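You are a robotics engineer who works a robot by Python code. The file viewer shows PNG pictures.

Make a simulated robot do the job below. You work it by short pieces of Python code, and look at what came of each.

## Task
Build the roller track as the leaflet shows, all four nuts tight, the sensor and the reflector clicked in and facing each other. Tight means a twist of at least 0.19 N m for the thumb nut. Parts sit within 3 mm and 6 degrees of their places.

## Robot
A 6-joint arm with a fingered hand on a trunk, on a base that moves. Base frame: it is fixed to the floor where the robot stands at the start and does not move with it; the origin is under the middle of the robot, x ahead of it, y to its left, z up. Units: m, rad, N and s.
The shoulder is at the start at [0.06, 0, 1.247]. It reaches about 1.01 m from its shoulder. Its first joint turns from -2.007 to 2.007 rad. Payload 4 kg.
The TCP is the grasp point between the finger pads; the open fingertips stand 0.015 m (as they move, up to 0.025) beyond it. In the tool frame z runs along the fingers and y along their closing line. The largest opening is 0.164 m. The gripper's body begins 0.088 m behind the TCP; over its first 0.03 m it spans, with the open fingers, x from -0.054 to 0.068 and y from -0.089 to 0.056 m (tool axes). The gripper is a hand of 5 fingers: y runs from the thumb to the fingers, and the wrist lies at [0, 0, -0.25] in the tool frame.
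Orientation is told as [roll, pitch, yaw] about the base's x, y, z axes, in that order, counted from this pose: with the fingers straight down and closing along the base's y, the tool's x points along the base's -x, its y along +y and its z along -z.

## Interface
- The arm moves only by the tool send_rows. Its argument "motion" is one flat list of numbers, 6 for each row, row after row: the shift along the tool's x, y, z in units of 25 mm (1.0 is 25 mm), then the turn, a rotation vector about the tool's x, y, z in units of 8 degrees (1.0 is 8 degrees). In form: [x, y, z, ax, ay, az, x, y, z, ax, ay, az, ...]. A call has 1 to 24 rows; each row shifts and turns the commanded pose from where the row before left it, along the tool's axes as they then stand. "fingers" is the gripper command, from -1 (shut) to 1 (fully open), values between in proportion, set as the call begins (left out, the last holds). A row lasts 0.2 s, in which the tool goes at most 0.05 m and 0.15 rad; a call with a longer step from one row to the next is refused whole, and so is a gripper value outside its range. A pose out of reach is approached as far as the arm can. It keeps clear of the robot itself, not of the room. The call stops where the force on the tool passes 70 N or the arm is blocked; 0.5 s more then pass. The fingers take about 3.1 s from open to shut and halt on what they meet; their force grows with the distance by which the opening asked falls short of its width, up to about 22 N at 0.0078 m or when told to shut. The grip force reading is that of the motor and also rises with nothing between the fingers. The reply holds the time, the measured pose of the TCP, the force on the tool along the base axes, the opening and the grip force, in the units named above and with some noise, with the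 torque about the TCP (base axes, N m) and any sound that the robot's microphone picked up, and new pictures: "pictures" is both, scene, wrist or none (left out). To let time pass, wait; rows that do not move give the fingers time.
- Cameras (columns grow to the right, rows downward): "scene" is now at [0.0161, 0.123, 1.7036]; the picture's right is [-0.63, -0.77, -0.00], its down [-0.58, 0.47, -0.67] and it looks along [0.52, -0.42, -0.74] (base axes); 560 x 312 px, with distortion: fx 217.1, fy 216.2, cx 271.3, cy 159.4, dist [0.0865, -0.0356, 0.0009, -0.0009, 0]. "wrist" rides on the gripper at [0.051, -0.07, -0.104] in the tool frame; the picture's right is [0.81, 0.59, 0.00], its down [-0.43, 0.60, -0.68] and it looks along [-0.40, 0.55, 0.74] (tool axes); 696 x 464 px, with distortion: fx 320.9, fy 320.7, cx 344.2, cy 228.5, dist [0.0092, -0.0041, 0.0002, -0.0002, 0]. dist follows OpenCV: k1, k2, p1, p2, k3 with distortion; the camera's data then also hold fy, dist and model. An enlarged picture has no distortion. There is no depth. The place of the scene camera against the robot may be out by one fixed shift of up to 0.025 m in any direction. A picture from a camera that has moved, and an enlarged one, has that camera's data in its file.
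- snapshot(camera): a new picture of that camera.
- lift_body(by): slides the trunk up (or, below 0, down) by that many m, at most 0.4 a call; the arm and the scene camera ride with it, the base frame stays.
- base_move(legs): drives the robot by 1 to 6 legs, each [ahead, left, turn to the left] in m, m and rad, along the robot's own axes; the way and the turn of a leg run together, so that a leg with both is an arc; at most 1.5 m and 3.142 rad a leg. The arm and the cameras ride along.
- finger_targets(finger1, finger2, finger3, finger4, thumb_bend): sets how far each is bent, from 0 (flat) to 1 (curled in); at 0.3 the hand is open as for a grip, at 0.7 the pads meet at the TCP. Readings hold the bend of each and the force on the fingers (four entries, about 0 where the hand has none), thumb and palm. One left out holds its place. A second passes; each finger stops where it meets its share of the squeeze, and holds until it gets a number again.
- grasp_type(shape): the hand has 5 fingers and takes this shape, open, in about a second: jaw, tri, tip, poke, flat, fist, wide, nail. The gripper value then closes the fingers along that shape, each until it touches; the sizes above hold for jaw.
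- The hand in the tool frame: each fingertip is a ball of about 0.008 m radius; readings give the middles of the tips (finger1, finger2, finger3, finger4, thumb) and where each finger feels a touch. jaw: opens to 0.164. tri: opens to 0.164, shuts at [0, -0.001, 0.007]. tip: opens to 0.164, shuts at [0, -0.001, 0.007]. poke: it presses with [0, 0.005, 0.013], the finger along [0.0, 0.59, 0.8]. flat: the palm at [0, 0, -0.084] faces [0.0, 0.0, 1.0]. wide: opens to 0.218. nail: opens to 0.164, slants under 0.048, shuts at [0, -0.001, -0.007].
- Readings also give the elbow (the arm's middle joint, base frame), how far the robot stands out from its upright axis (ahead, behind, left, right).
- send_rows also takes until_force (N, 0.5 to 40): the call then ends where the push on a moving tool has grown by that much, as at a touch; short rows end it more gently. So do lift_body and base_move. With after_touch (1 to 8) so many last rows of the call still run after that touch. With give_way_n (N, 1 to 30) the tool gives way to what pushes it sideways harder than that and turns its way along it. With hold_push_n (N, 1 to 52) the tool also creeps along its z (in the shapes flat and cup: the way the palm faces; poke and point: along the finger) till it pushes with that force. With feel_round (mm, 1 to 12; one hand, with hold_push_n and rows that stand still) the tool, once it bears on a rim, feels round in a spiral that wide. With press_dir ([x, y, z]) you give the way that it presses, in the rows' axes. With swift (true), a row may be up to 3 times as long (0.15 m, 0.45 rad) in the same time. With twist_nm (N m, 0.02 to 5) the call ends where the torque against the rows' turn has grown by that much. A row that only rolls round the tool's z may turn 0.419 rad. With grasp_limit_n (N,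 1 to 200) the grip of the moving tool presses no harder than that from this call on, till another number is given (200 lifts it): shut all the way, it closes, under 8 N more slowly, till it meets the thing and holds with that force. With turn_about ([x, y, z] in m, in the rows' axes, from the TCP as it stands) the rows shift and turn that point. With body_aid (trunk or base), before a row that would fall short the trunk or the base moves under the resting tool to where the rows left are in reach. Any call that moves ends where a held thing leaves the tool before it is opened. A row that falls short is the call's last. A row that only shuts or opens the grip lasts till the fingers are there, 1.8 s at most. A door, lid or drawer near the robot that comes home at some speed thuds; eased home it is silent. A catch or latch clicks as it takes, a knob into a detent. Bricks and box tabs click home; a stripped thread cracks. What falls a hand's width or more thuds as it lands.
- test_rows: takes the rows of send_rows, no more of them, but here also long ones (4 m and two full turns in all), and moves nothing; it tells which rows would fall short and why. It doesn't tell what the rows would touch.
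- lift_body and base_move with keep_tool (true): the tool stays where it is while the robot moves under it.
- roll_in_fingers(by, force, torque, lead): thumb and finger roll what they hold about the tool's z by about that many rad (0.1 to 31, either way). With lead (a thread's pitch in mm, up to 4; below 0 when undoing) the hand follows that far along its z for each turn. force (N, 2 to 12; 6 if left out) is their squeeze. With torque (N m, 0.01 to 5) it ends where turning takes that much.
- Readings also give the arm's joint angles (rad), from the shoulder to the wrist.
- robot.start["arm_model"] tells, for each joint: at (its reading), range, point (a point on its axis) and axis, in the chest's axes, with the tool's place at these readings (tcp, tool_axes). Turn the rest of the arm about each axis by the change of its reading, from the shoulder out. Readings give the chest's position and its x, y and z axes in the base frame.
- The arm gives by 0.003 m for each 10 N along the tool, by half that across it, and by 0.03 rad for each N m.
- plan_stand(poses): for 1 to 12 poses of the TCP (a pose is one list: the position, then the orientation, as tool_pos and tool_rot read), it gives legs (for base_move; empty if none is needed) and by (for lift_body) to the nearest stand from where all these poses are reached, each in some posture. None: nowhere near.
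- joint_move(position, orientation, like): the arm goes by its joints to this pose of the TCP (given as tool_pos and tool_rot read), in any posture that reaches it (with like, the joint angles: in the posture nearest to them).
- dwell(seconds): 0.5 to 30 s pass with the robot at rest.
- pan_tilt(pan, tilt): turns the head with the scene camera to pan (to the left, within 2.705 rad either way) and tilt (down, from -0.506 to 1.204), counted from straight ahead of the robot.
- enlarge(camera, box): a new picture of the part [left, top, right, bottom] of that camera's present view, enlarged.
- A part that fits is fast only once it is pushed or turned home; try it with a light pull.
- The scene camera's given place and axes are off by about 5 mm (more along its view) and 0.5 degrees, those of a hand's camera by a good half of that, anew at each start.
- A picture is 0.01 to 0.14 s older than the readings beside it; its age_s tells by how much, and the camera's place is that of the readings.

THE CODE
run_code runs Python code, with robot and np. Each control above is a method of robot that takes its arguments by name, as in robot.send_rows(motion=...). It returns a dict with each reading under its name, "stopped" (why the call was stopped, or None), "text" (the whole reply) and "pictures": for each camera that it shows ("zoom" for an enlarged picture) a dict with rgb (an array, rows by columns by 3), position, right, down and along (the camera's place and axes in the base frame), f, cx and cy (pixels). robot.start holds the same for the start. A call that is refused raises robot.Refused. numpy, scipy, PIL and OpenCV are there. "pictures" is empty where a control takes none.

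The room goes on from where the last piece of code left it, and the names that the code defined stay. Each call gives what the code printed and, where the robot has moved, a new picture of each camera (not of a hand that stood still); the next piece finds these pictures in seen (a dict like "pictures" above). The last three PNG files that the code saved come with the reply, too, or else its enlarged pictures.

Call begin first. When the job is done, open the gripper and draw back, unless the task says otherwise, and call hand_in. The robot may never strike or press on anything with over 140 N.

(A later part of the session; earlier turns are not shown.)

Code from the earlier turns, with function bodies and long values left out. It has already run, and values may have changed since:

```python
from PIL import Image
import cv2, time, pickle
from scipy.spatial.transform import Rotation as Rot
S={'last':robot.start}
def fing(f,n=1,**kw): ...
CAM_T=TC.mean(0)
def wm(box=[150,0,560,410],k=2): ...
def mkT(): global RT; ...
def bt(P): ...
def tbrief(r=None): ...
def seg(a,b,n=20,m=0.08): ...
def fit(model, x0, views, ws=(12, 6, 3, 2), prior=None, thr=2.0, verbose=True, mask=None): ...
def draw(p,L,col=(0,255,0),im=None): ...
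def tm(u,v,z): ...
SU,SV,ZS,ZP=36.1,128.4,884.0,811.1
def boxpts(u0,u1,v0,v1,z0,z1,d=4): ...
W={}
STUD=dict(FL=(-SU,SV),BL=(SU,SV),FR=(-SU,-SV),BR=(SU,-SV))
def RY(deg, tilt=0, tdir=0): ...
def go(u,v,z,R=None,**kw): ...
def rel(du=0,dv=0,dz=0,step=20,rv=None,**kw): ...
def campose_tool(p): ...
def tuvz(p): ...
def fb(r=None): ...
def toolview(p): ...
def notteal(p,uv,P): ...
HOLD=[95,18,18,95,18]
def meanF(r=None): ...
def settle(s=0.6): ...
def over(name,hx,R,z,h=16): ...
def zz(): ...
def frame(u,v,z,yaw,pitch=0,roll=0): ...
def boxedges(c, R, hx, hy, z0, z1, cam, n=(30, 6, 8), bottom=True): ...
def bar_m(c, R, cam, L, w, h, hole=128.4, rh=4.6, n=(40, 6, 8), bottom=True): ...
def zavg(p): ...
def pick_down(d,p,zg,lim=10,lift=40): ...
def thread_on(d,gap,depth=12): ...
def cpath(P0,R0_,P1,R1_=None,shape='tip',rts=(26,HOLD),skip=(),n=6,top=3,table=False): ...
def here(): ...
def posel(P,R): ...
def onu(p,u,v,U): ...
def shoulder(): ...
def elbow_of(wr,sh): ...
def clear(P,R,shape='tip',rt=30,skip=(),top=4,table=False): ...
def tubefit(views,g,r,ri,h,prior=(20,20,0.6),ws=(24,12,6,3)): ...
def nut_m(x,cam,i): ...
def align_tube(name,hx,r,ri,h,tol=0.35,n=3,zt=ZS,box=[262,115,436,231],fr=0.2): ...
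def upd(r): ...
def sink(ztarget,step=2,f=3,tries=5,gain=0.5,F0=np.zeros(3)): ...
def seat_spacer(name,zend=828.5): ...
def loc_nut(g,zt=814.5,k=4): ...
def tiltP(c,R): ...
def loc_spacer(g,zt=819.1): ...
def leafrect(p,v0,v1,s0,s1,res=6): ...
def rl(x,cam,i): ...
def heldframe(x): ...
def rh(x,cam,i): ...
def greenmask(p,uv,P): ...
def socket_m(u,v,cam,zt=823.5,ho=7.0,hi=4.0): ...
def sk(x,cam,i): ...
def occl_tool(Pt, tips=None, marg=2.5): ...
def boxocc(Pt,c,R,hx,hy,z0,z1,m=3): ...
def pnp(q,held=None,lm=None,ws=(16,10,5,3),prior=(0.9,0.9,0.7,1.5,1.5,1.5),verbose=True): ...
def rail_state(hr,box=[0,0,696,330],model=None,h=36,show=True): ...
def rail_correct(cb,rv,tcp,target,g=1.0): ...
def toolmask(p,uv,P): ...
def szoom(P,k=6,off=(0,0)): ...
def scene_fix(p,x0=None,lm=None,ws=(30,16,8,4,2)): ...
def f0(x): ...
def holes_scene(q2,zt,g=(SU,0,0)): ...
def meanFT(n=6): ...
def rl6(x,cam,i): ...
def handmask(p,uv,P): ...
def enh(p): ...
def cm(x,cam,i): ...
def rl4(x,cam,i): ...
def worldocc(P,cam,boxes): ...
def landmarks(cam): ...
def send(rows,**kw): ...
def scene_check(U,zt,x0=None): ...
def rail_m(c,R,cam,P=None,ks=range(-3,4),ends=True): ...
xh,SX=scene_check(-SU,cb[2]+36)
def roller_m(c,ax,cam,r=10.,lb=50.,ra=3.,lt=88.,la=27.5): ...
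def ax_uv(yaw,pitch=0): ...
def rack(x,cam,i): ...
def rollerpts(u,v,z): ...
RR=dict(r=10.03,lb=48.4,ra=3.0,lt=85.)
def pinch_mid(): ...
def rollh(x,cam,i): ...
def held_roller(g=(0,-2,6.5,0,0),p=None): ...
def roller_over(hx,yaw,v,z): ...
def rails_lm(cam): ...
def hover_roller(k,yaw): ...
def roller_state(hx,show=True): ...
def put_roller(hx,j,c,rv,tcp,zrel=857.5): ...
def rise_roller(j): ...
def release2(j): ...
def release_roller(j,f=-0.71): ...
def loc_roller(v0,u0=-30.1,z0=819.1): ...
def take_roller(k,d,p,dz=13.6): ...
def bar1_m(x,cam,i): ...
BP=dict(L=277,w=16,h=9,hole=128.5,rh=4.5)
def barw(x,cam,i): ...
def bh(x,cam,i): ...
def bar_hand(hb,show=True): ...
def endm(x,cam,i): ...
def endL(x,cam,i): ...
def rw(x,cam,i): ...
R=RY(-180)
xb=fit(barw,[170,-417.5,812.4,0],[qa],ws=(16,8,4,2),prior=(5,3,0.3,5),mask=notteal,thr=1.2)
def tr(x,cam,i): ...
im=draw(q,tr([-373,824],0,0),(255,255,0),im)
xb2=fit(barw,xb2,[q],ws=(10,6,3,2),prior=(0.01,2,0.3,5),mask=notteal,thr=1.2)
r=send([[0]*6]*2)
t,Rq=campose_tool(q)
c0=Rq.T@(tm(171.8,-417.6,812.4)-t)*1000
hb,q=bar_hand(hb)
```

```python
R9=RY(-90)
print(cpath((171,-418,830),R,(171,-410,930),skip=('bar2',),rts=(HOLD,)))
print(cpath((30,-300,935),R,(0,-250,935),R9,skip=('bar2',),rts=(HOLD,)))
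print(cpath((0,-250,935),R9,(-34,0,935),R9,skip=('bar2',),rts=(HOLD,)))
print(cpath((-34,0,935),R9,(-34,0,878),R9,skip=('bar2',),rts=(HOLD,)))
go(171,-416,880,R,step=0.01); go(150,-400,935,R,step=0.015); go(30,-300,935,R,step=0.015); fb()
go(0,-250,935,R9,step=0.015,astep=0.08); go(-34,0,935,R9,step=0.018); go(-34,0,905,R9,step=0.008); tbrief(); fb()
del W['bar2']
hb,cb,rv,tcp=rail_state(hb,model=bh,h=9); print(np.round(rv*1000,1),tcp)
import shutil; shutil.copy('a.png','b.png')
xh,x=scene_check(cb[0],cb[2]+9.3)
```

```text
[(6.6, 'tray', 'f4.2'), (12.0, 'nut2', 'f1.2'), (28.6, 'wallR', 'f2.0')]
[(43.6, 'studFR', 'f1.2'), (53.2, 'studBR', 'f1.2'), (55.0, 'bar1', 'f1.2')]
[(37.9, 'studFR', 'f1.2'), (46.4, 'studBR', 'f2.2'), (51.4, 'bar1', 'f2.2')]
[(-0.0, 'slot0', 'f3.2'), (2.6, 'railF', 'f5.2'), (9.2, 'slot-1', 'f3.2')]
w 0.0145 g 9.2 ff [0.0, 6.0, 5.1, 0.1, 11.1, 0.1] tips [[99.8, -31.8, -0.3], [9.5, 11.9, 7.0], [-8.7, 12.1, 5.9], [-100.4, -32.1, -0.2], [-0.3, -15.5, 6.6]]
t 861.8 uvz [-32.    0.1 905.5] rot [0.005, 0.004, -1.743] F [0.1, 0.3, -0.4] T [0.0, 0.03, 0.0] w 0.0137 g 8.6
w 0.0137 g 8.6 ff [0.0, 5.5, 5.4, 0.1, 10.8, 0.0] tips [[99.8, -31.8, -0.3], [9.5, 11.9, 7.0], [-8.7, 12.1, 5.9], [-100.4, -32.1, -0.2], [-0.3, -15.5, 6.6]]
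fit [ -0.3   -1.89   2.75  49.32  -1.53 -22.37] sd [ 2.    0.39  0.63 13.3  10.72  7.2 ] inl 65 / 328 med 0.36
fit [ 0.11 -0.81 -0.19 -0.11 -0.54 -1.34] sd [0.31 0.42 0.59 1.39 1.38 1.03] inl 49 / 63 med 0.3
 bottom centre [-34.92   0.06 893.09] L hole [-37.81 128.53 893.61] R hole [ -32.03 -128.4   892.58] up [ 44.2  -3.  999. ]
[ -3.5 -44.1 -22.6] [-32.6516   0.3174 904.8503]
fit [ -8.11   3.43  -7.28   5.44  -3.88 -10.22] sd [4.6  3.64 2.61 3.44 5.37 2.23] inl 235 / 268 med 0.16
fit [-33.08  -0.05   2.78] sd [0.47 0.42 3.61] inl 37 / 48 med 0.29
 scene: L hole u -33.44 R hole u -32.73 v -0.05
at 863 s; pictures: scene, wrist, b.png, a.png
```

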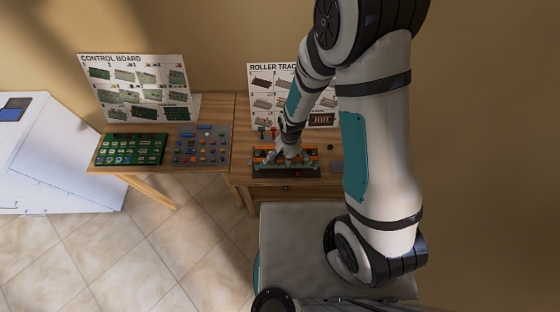

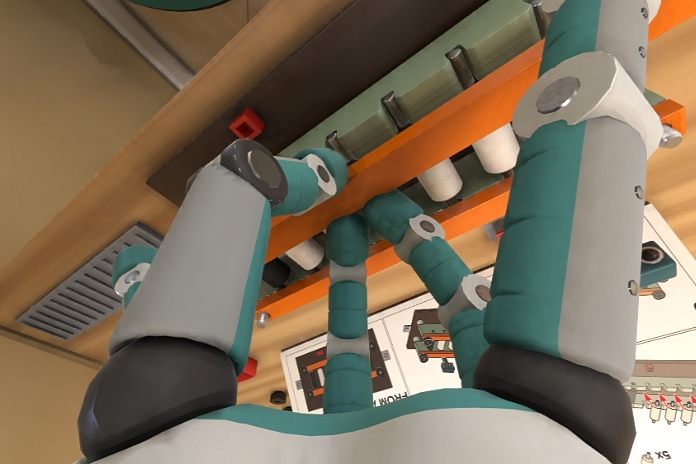

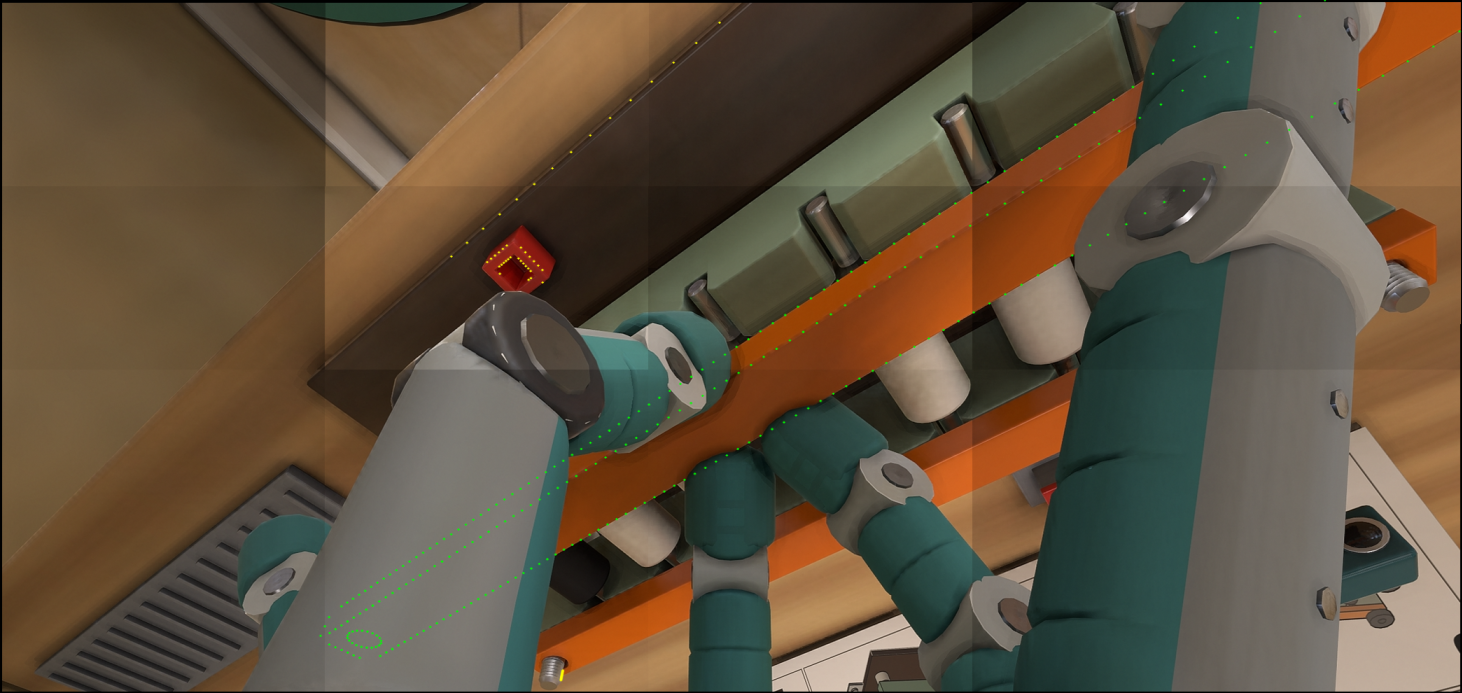

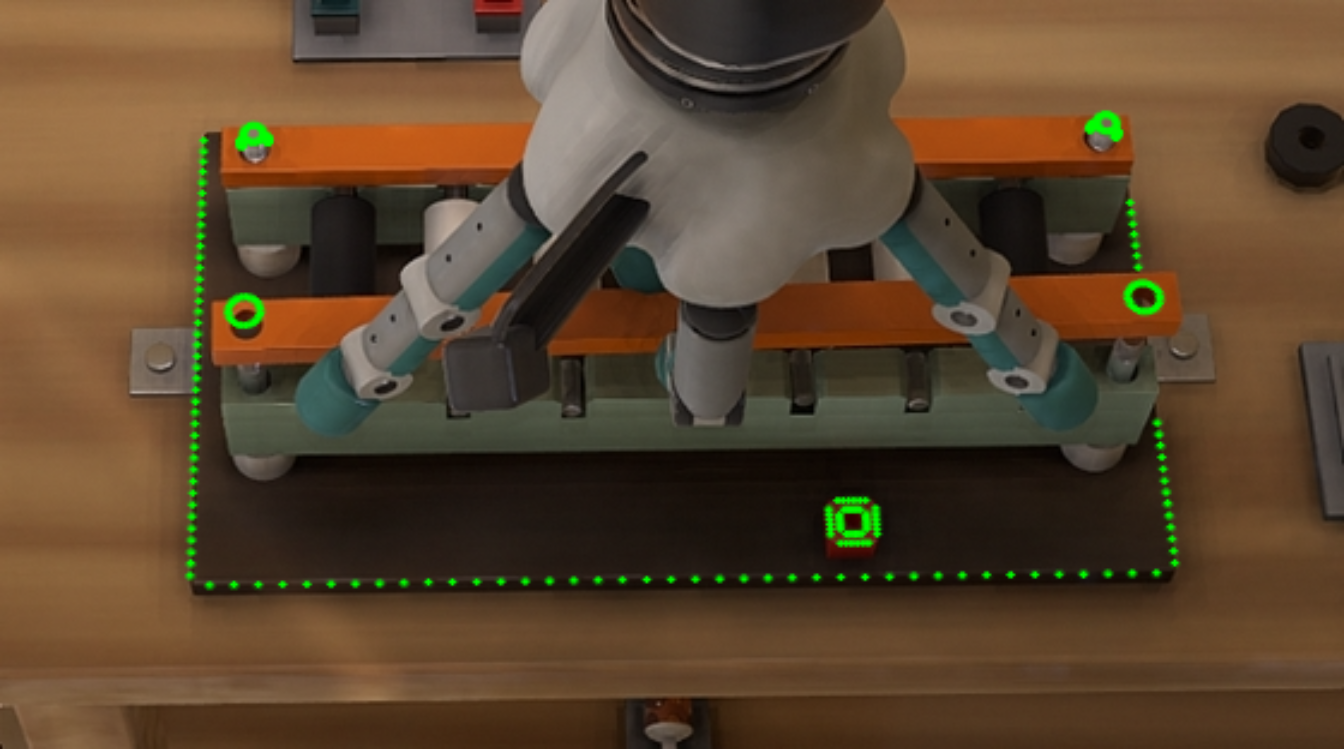

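```python
BP['h']=9.3
def bworld(x):
    return tm(*x[:3]), RT@Rot.from_rotvec(np.array(x[3:6])/1000).as_matrix()@Rot.from_rotvec([0,0,np.pi/2]).as_matrix()
def bar_joint(hb,U):
    settle(0.8); q=wm([0,0,696,330],3); qt=toolview(q)
    hb=fit(bh,hb,[qt],ws=(12,6,3,2),prior=[0.01,2,1,30,20,20],mask=toolmask,thr=1.2)
    c,Rr=heldframe(hb); q2=pnp(q,(c*1000,Rr,139,8,-9,0))
    t,R=campose_tool(q2); Rw=RT.T@R@Rr; ct=bt(t+R@c)*1000
    if Rw[1,0]<0: Rw=Rw@np.diag([-1.,-1,1])
    x0=np.r_[ct,Rot.from_matrix(Rw@Rot.from_rotvec([0,0,-np.pi/2]).as_matrix()).as_rotvec()*1000]
    p=szoom([U+10,0,860]); S['boxes'].append(((U-10,-140,ct[2]-11),(U+10,140,ct[2]+2)))
    try: p2,xs=scene_fix(p,SX,ws=(12,8,5,3,2))
    finally: S['boxes'].pop()
    def m(x,cam,i):
        c,R=bworld(x); return bar_m(c,R,cam,**BP,n=(90,6,3) if i==0 else (60,8,3))
    def mk(pp,uv,P):
        if pp is q2:
            Pt=(P-t)@R*1000; return ~occl_tool(Pt)&notteal(pp,uv,P)
        v=bt(P)[:,1]*1000 if P.ndim>1 else 0
        return np.abs(v)>100
    x=fit(m,x0,[q2,p2],ws=(6,4,3,2),prior=(1.5,1.5,0.7,8,15,8),mask=mk,thr=1.2)
    c,R_=bworld(x); Rw=RT.T@R_; cb=x[:3]-Rw[:,2]*9.3; ax=Rw[:,0]
    print(' bottom',np.round(cb,2),'L',np.round(cb+128.5*ax,2),'R',np.round(cb-128.5*ax,2),'up',np.round(Rw[:,2]*1000,1))
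    Image.fromarray(cv2.resize(draw(p2,m(x,p2['position'],1)),None,fx=2.6,fy=2.6)).save('a.png')
    return hb,cb,-x[3:]/1000,bt(t)*1000
hb,cb,rv,tcp=bar_joint(hb,-SU); print(rv*1000,tcp)
```

```text
fit [ -0.3   -1.65   3.05  46.95  -8.81 -18.94] sd [ 0.01  0.38  0.63 11.22 10.05  6.77] inl 68 / 328 med 0.29
fit [ 0.12 -0.8  -0.21 -0.07 -0.56 -1.37] sd [0.31 0.42 0.59 1.39 1.38 1.03] inl 53 / 63 med 0.33
fit [ -8.23   3.23  -7.14   5.71  -3.91 -10.26] sd [4.56 3.45 2.59 3.29 5.34 2.15] inl 247 / 287 med 0.16
fit [-34.37  -0.33 901.89  -2.84  38.63  18.08] sd [0.28 0.37 0.47 6.09 8.55 3.66] inl 150 / 570 med 0.47
 bottom [-34.73  -0.36 892.6 ] L [-37.06 128.12 892.28] R [ -32.4  -128.84  892.92] up [ 38.6   3.2 999.2]
[  2.8386 -38.6303 -18.084 ] [-32.6454   0.3317 904.9257]
at 863 s; pictures: scene, wrist, a.png
```

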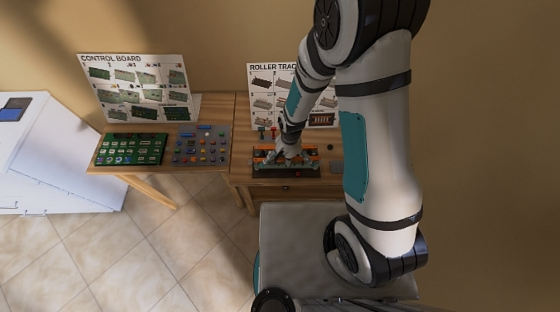

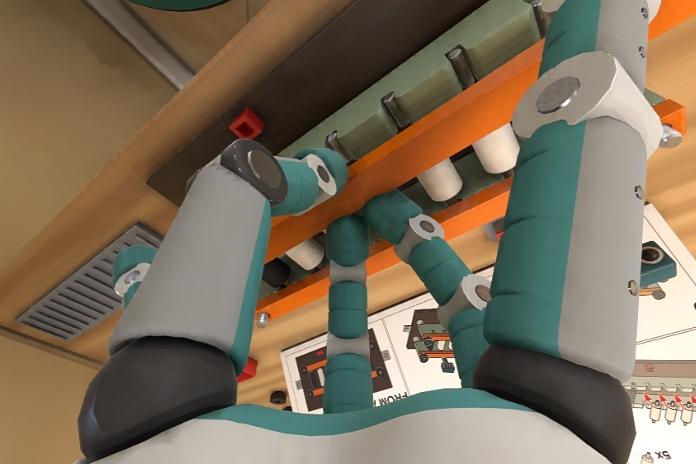

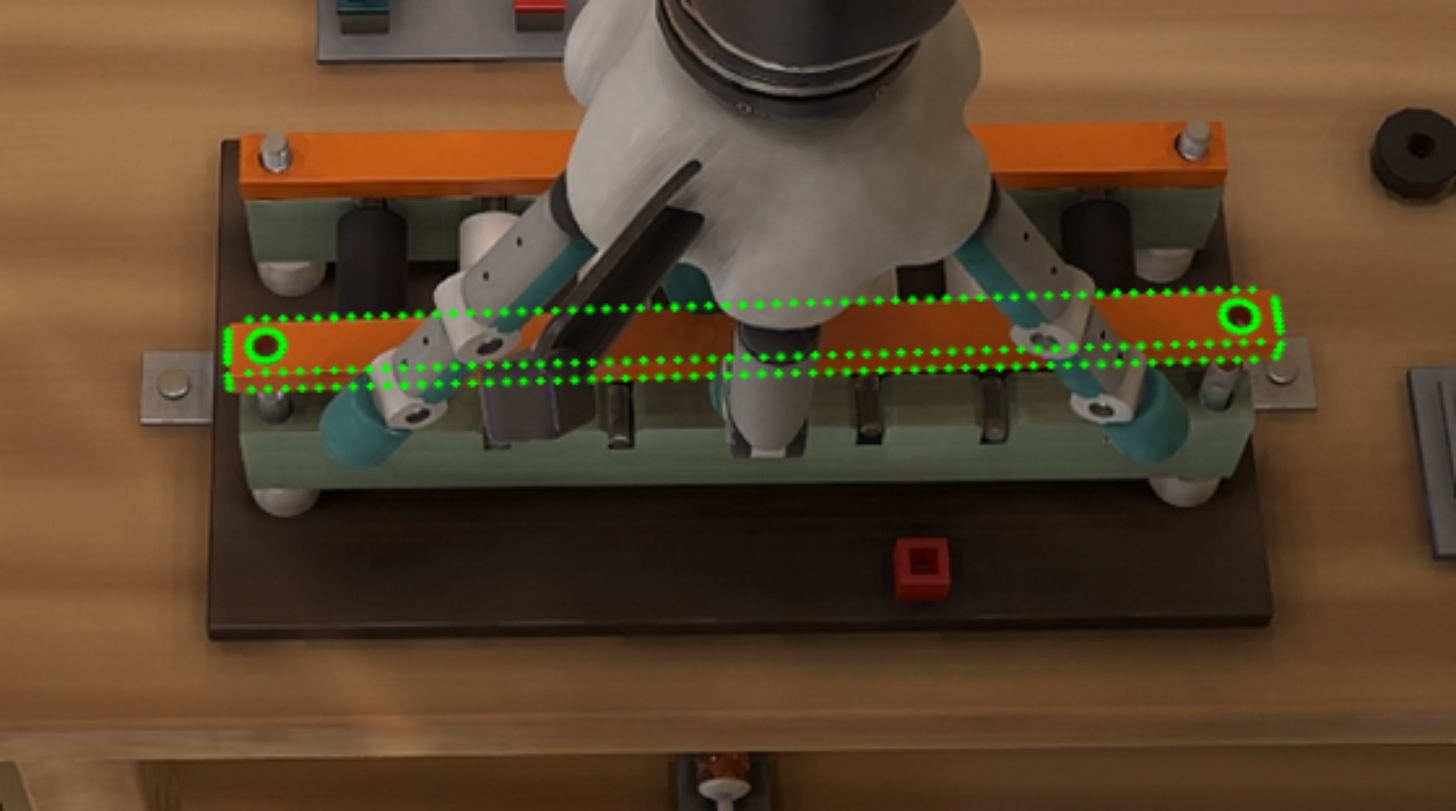

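```python
rail_correct(cb,np.array([0.001,-0.028,-0.0165]),tcp,(-36.1,0,887.0)); tbrief()
hb,cb,rv,tcp=bar_joint(hb,-SU); print(rv*1000,tcp)
```

```text
t 863.9 uvz [-34.    0.1 898.3] rot [0.033, 0.002, -1.761] F [-0.2, 0.1, -1.0] T [0.01, 0.03, 0.01] w 0.0138 g 8.4
fit [ -0.3   -1.51   3.05  72.56  -9.41 -19.04] sd [ 0.01  0.38  0.62 10.2   9.9   6.93] inl 70 / 328 med 0.19
fit [ 0.44 -0.1   0.15  0.04 -0.43 -0.24] sd [0.27 0.31 0.22 1.29 1.3  0.94] inl 41 / 48 med 0.18
fit [ -7.96   3.07  -7.15   5.87  -3.67 -10.21] sd [4.59 3.61 2.59 3.41 5.36 2.21] inl 232 / 270 med 0.16
fit [-35.86  -0.55 896.46  -6.02  43.07   1.38] sd [0.28 0.34 0.44 5.78 7.89 3.74] inl 162 / 570 med 0.41
 bottom [-36.26  -0.61 887.17] L [-36.45 127.89 886.4 ] R [ -36.06 -129.11  887.94] up [ 43.1   6.  999.1]
[  6.015  -43.0689  -1.3754] [-34.3808   0.1358 899.5182]
at 865 s; pictures: scene, wrist, a.png
```

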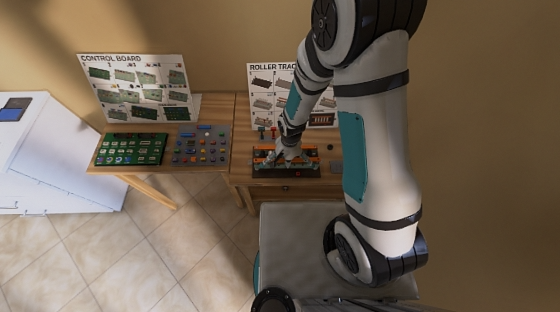

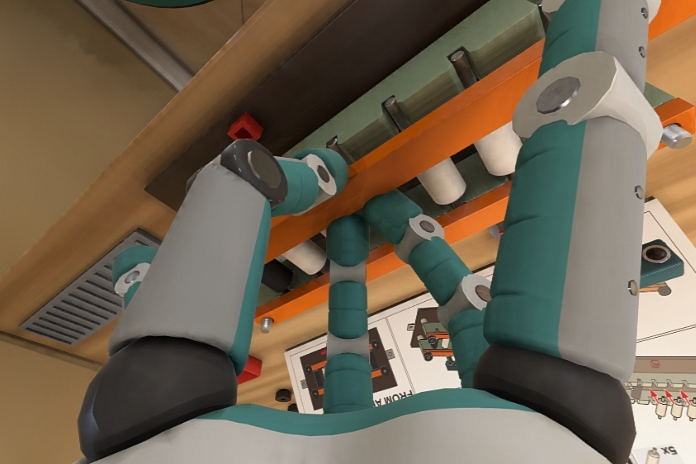

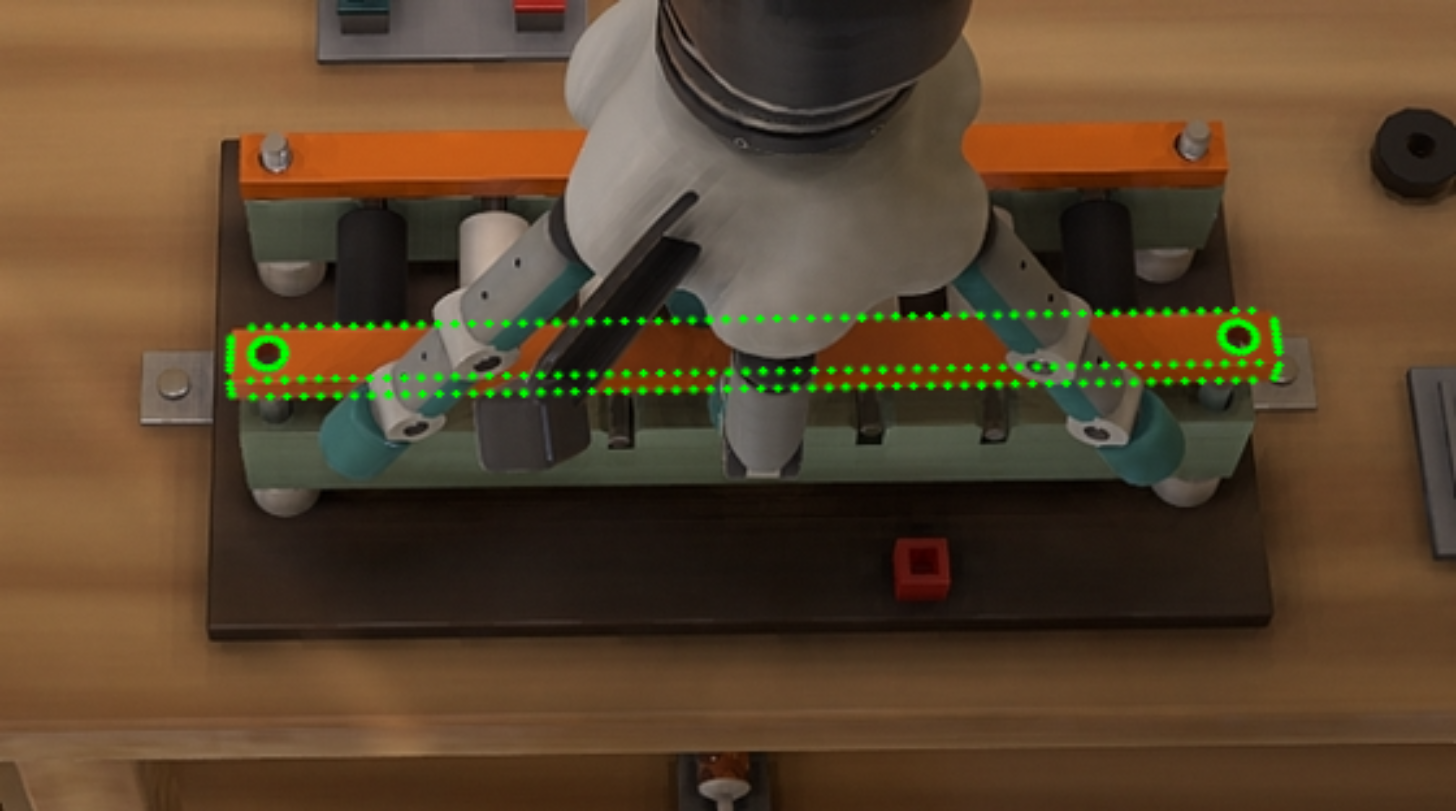

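```python
F0=meanF()
rel(0.1,0.6,-1,step=1)
r=rel(0,0,-6,step=1.0,until_force=2); tbrief(); fb()
hb,cb,rv,tcp=bar_joint(hb,-SU); print(rv*1000,tcp,meanF()-F0)
```

```text
t 866.9 uvz [-34.5   0.9 892.1] rot [0.03, 0.003, -1.762] F [0.4, -0.3, -0.5] T [0.0, 0.03, 0.01] w 0.013 g 8.9
w 0.013 g 8.9 ff [0.1, 5.9, 4.6, 0.1, 10.5, 0.1] tips [[99.8, -31.8, -0.3], [9.5, 11.9, 7.0], [-9.0, 12.3, 7.6], [-100.4, -32.1, -0.2], [-0.3, -15.5, 6.6]]
fit [ -0.3   -1.79   3.13  27.91  -0.66 -13.55] sd [0.01 0.39 0.62 9.62 9.97 6.74] inl 73 / 328 med 0.25
fit [-0.76 -0.28  0.07 -0.17  0.4  -0.13] sd [0.3  0.31 0.55 1.42 1.43 1.22] inl 27 / 30 med 0.09
fit [ -8.08   3.26  -7.21   5.72  -3.81 -10.33] sd [4.59 3.57 2.58 3.38 5.36 2.19] inl 232 / 270 med 0.15
fit [-37.22   0.67 890.53   2.73  -8.17  -4.79] sd [0.29 0.43 0.46 5.98 7.99 3.64] inl 153 / 570 med 0.51
 bottom [-37.14   0.7  881.23] L [-36.52 129.2  881.59] R [ -37.75 -127.8   880.88] up [  -8.2   -2.7 1000. ]
[-2.7282  8.1682  4.7937] [-35.3998   1.0448 893.678 ] [ 0.5672 -0.226  -0.17  ]
at 868 s; pictures: scene, wrist, a.png
```

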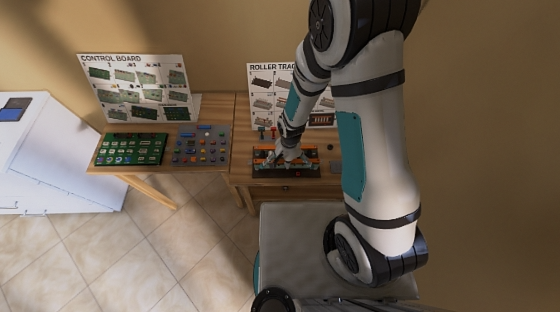

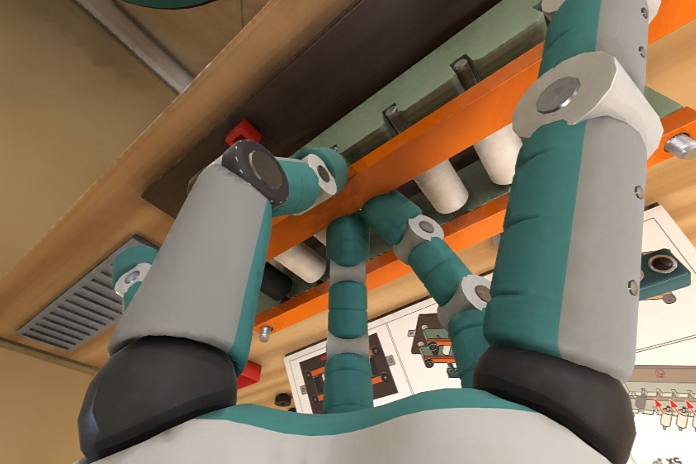

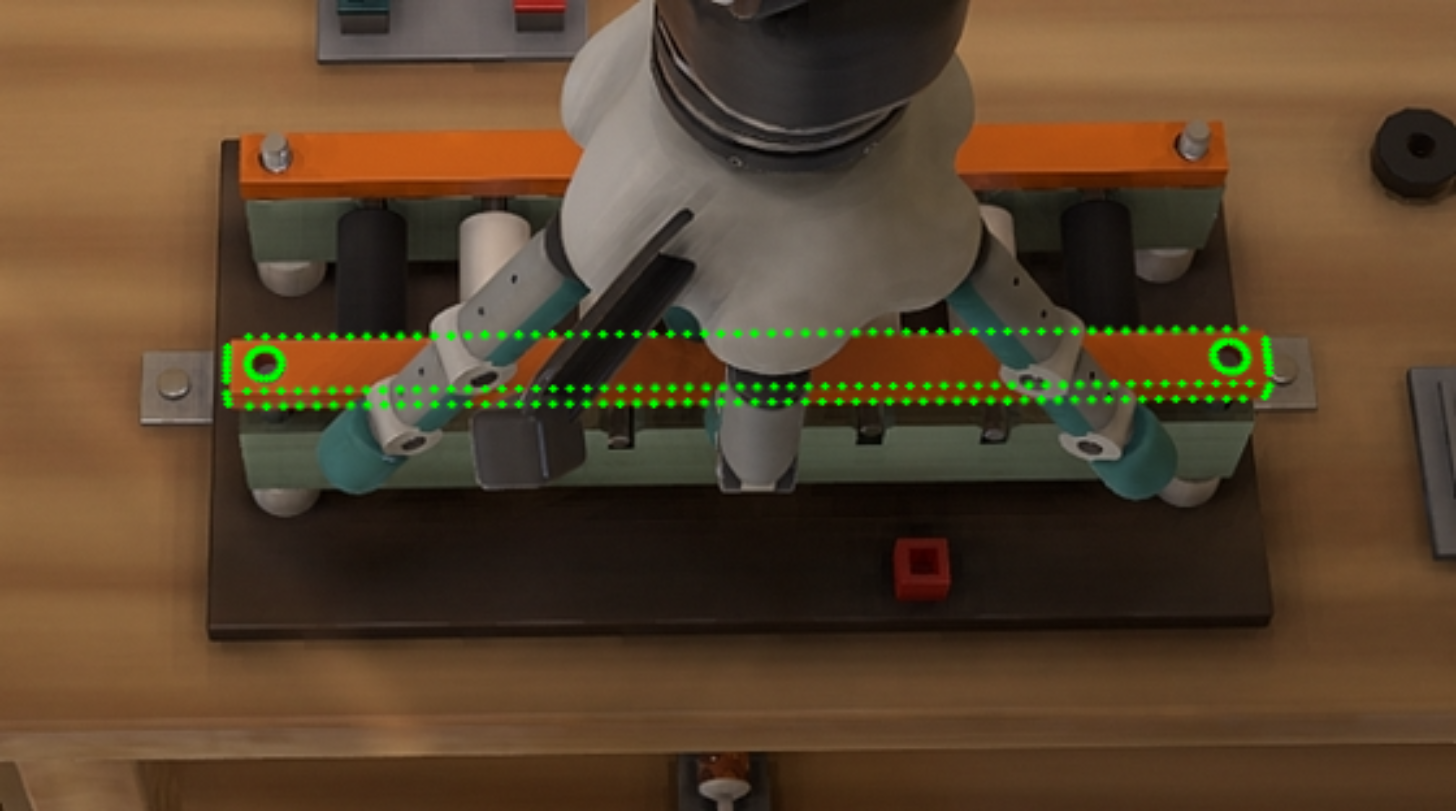

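```python
rel(0.6,-0.4,-1,step=1)
ok=sink(878.0,step=1.5,f=2.5,F0=F0,tries=3); print(ok); tbrief(); fb()
hb,cb,rv,tcp=bar_joint(hb,-SU); print(rv*1000,tcp,meanF()-F0)
```

```text
STOP: stopped in row 4: the force on the tool changed by as much a
  z 888.2 F [ 0.1  -0.12  0.03]
  STOP: stopped in row 7: the force on the tool changed by as much a
  z 877.8 F [-0.57  0.05  1.05]
True
t 873.5 uvz [-33.6   1.6 877.8] rot [0.029, 0.003, -1.762] F [-0.4, 0.5, 0.0] T [-0.04, 0.02, 0.0] w 0.0134 g 8.6
w 0.0134 g 8.6 ff [0.0, 6.0, 4.8, 0.1, 11.4, 0.0] tips [[99.8, -31.8, -0.3], [9.5, 11.9, 7.0], [-9.8, 12.7, 6.3], [-100.4, -32.1, -0.2], [-0.3, -15.5, 6.6]]
fit [ -0.3   -1.72   3.02  41.53  -5.52 -16.15] sd [ 0.01  0.37  0.62 10.57  9.85  6.69] inl 72 / 328 med 0.19
fit [-0.08  0.01 -0.01  0.03  0.03 -0.16] sd [0.33 0.89 0.7  1.49 1.44 1.36] inl 13 / 13 med 0.12
fit [-8.57  2.91 -7.77  5.88 -4.42 -9.83] sd [3.92 3.03 2.19 2.92 4.62 1.85] inl 291 / 340 med 0.15
fit [-35.5    0.62 874.24  -0.62  12.56  -0.25] sd [0.28 0.44 0.45 6.   8.93 3.61] inl 148 / 570 med 0.44
 bottom [-35.62   0.61 864.94] L [-35.59 129.11 864.86] R [ -35.65 -127.89  865.02] up [ 12.6   0.6 999.9]
[  0.6222 -12.5582   0.251 ] [-33.8257   1.2251 877.2854] [-0.2964  0.0702  0.9   ]
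at 874 s; pictures: scene, wrist, a.png
```

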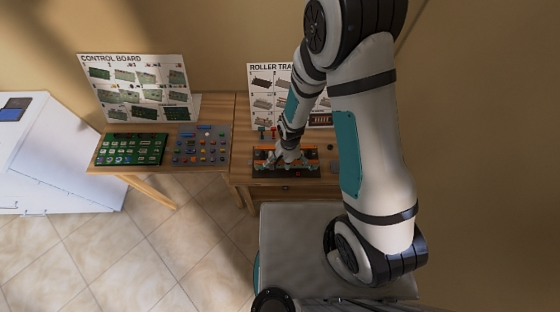

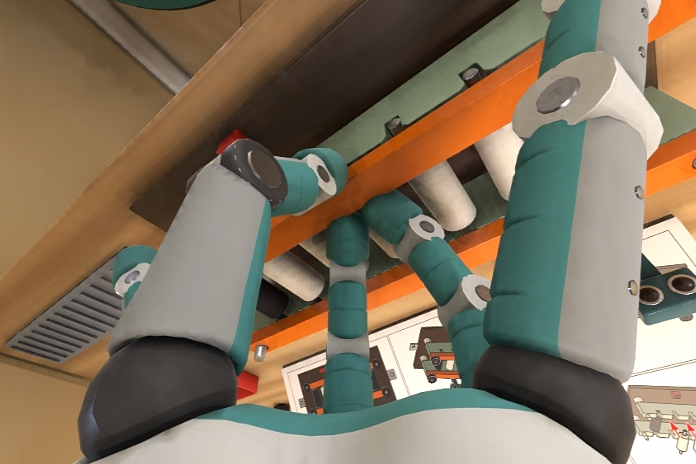

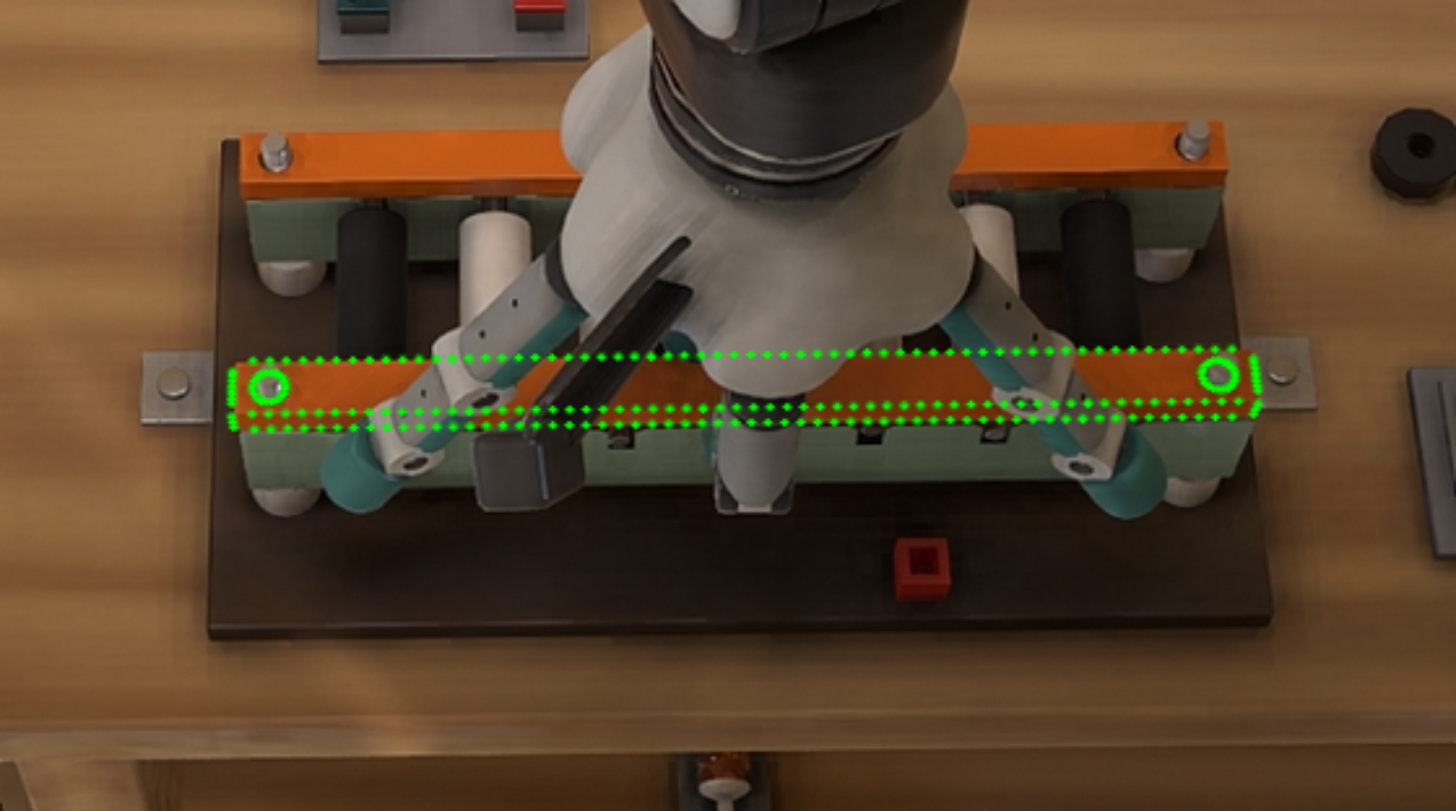

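```python
r=fing(-0.72); fb(); settle(0.6)
rel(0,0,35,step=6); W['bar2']=boxpts(-44,-28,-138.5,138.5,865,874.5); S['boxes'].append(((-46.1,-140,863),(-26.1,140,876)))
for n in STUD: S['zlow'][n]=877
go(-34,0,950,R9,step=0.015)
r=upd(robot.grasp_type(shape='jaw')); fing(-0.55)
go(40,-260,950,RY(-90),step=0.025); settle(0.6)
p=szoom([0,0,860]); Image.fromarray(cv2.resize(p['rgb'],None,fx=2.6,fy=2.6,interpolation=cv2.INTER_CUBIC)).save('a.png')
p=szoom([225,-10,890]); Image.fromarray(cv2.resize(p['rgb'],None,fx=2.8,fy=2.8,interpolation=cv2.INTER_CUBIC)).save('b.png')
```

```text
w 0.0224 g 0.1 ff [0.1, 0.0, 0.1, 0.0, 0.1, 0.1] tips [[109.5, -35.6, -7.9], [12.4, 15.9, 6.5], [-12.2, 16.0, 6.8], [-104.8, -33.5, -3.1], [-0.7, -19.7, 6.7]]
at 886 s; pictures: scene, wrist, a.png, b.png
```

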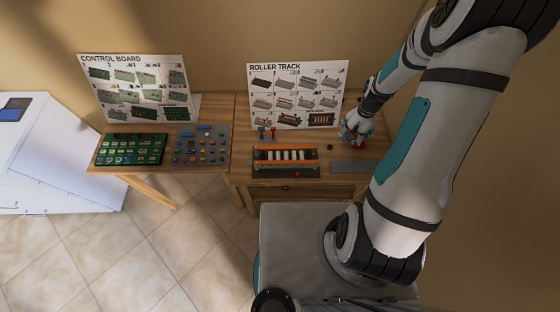

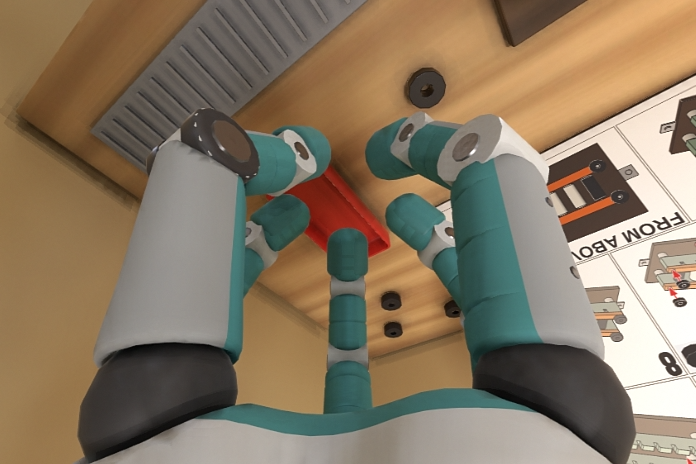

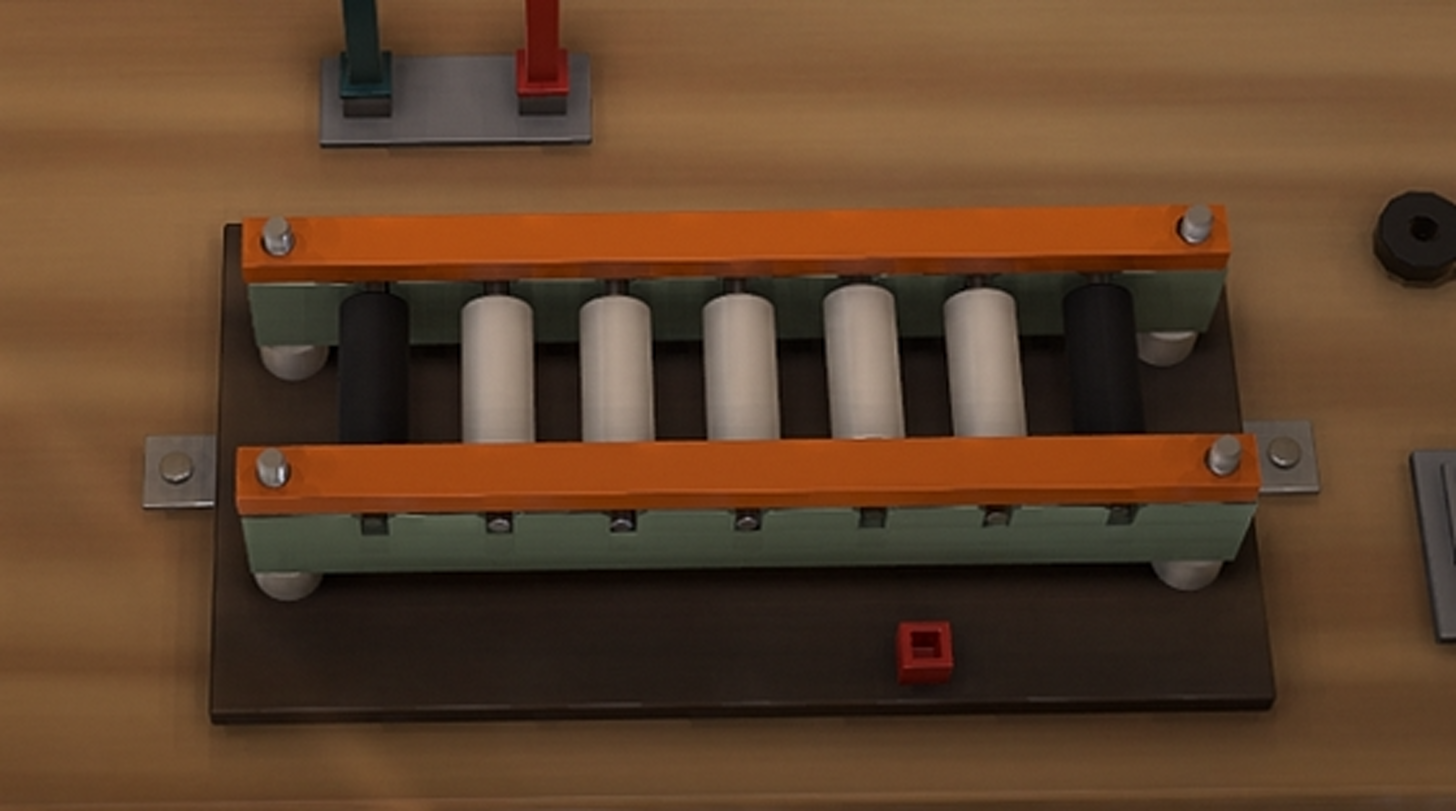

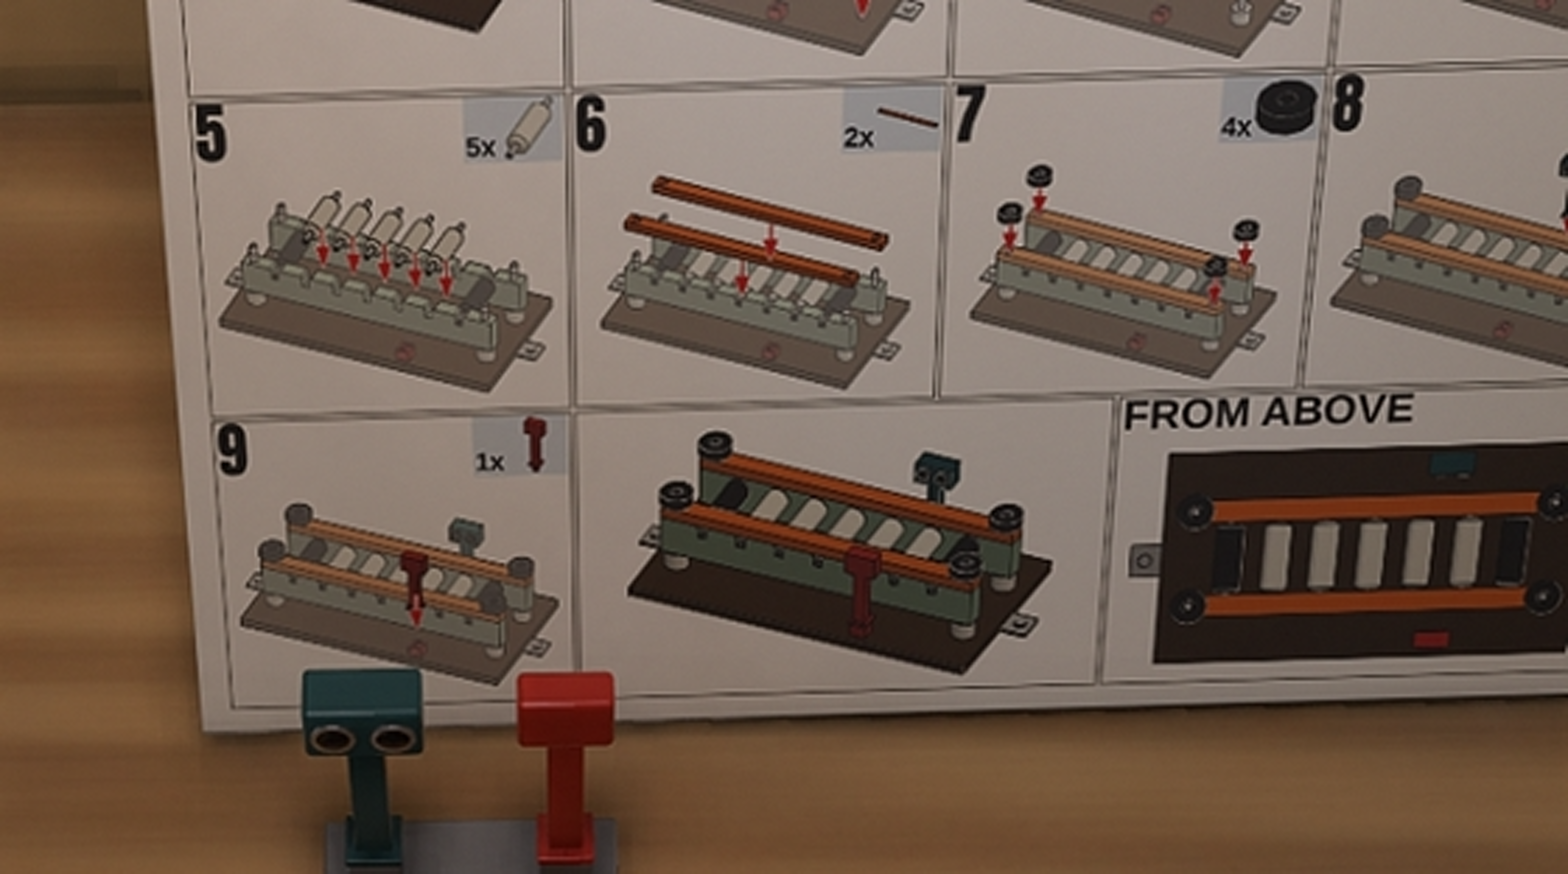

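```python
print(RR)
R=RY(-135)
# camera offset in table axes
off=RT.T@R@(CAM_T*1000); print(off)
P=(5,0,960); P=(-off[0],-off[1]+60,935); print(P, cpath((40,-260,950),R9,(0,0,950),R,shape='jaw',rts=(26,)), cpath((0,0,950),R,P,R,shape='jaw',rts=(26,)))
go(0,-100,950,R,step=0.025); go(*P,R,step=0.02); settle(0.8)
qa=wm([100,0,600,300],3); qa2=pnp(qa)
Image.fromarray(draw(qa2,qa2['lm'])).save('a.png')
```

```text
{'r': 10.03, 'lb': 48.4, 'ra': 3.0, 'lt': 85.0}
[-14.4709  86.2623 108.7972]
(np.float64(14.470871441859071), np.float64(-26.262333184525417), 935) [(50.7, 'studBR', 'f3.2'), (57.8, 'studFR', 'f4.2'), (60.0, 'bar1', 'f3.2')] [(45.0, 'bar1', 'f2.2'), (48.3, 'bar2', 'f4.2'), (53.8, 'slot-1', 'f4.2')]
fit [-0.8   0.13 -0.65  0.26  0.56 -0.07] sd [0.41 0.89 0.33 1.48 1.38 1.45] inl 19 / 21 med 0.31
at 890 s; pictures: scene, wrist, a.png
```

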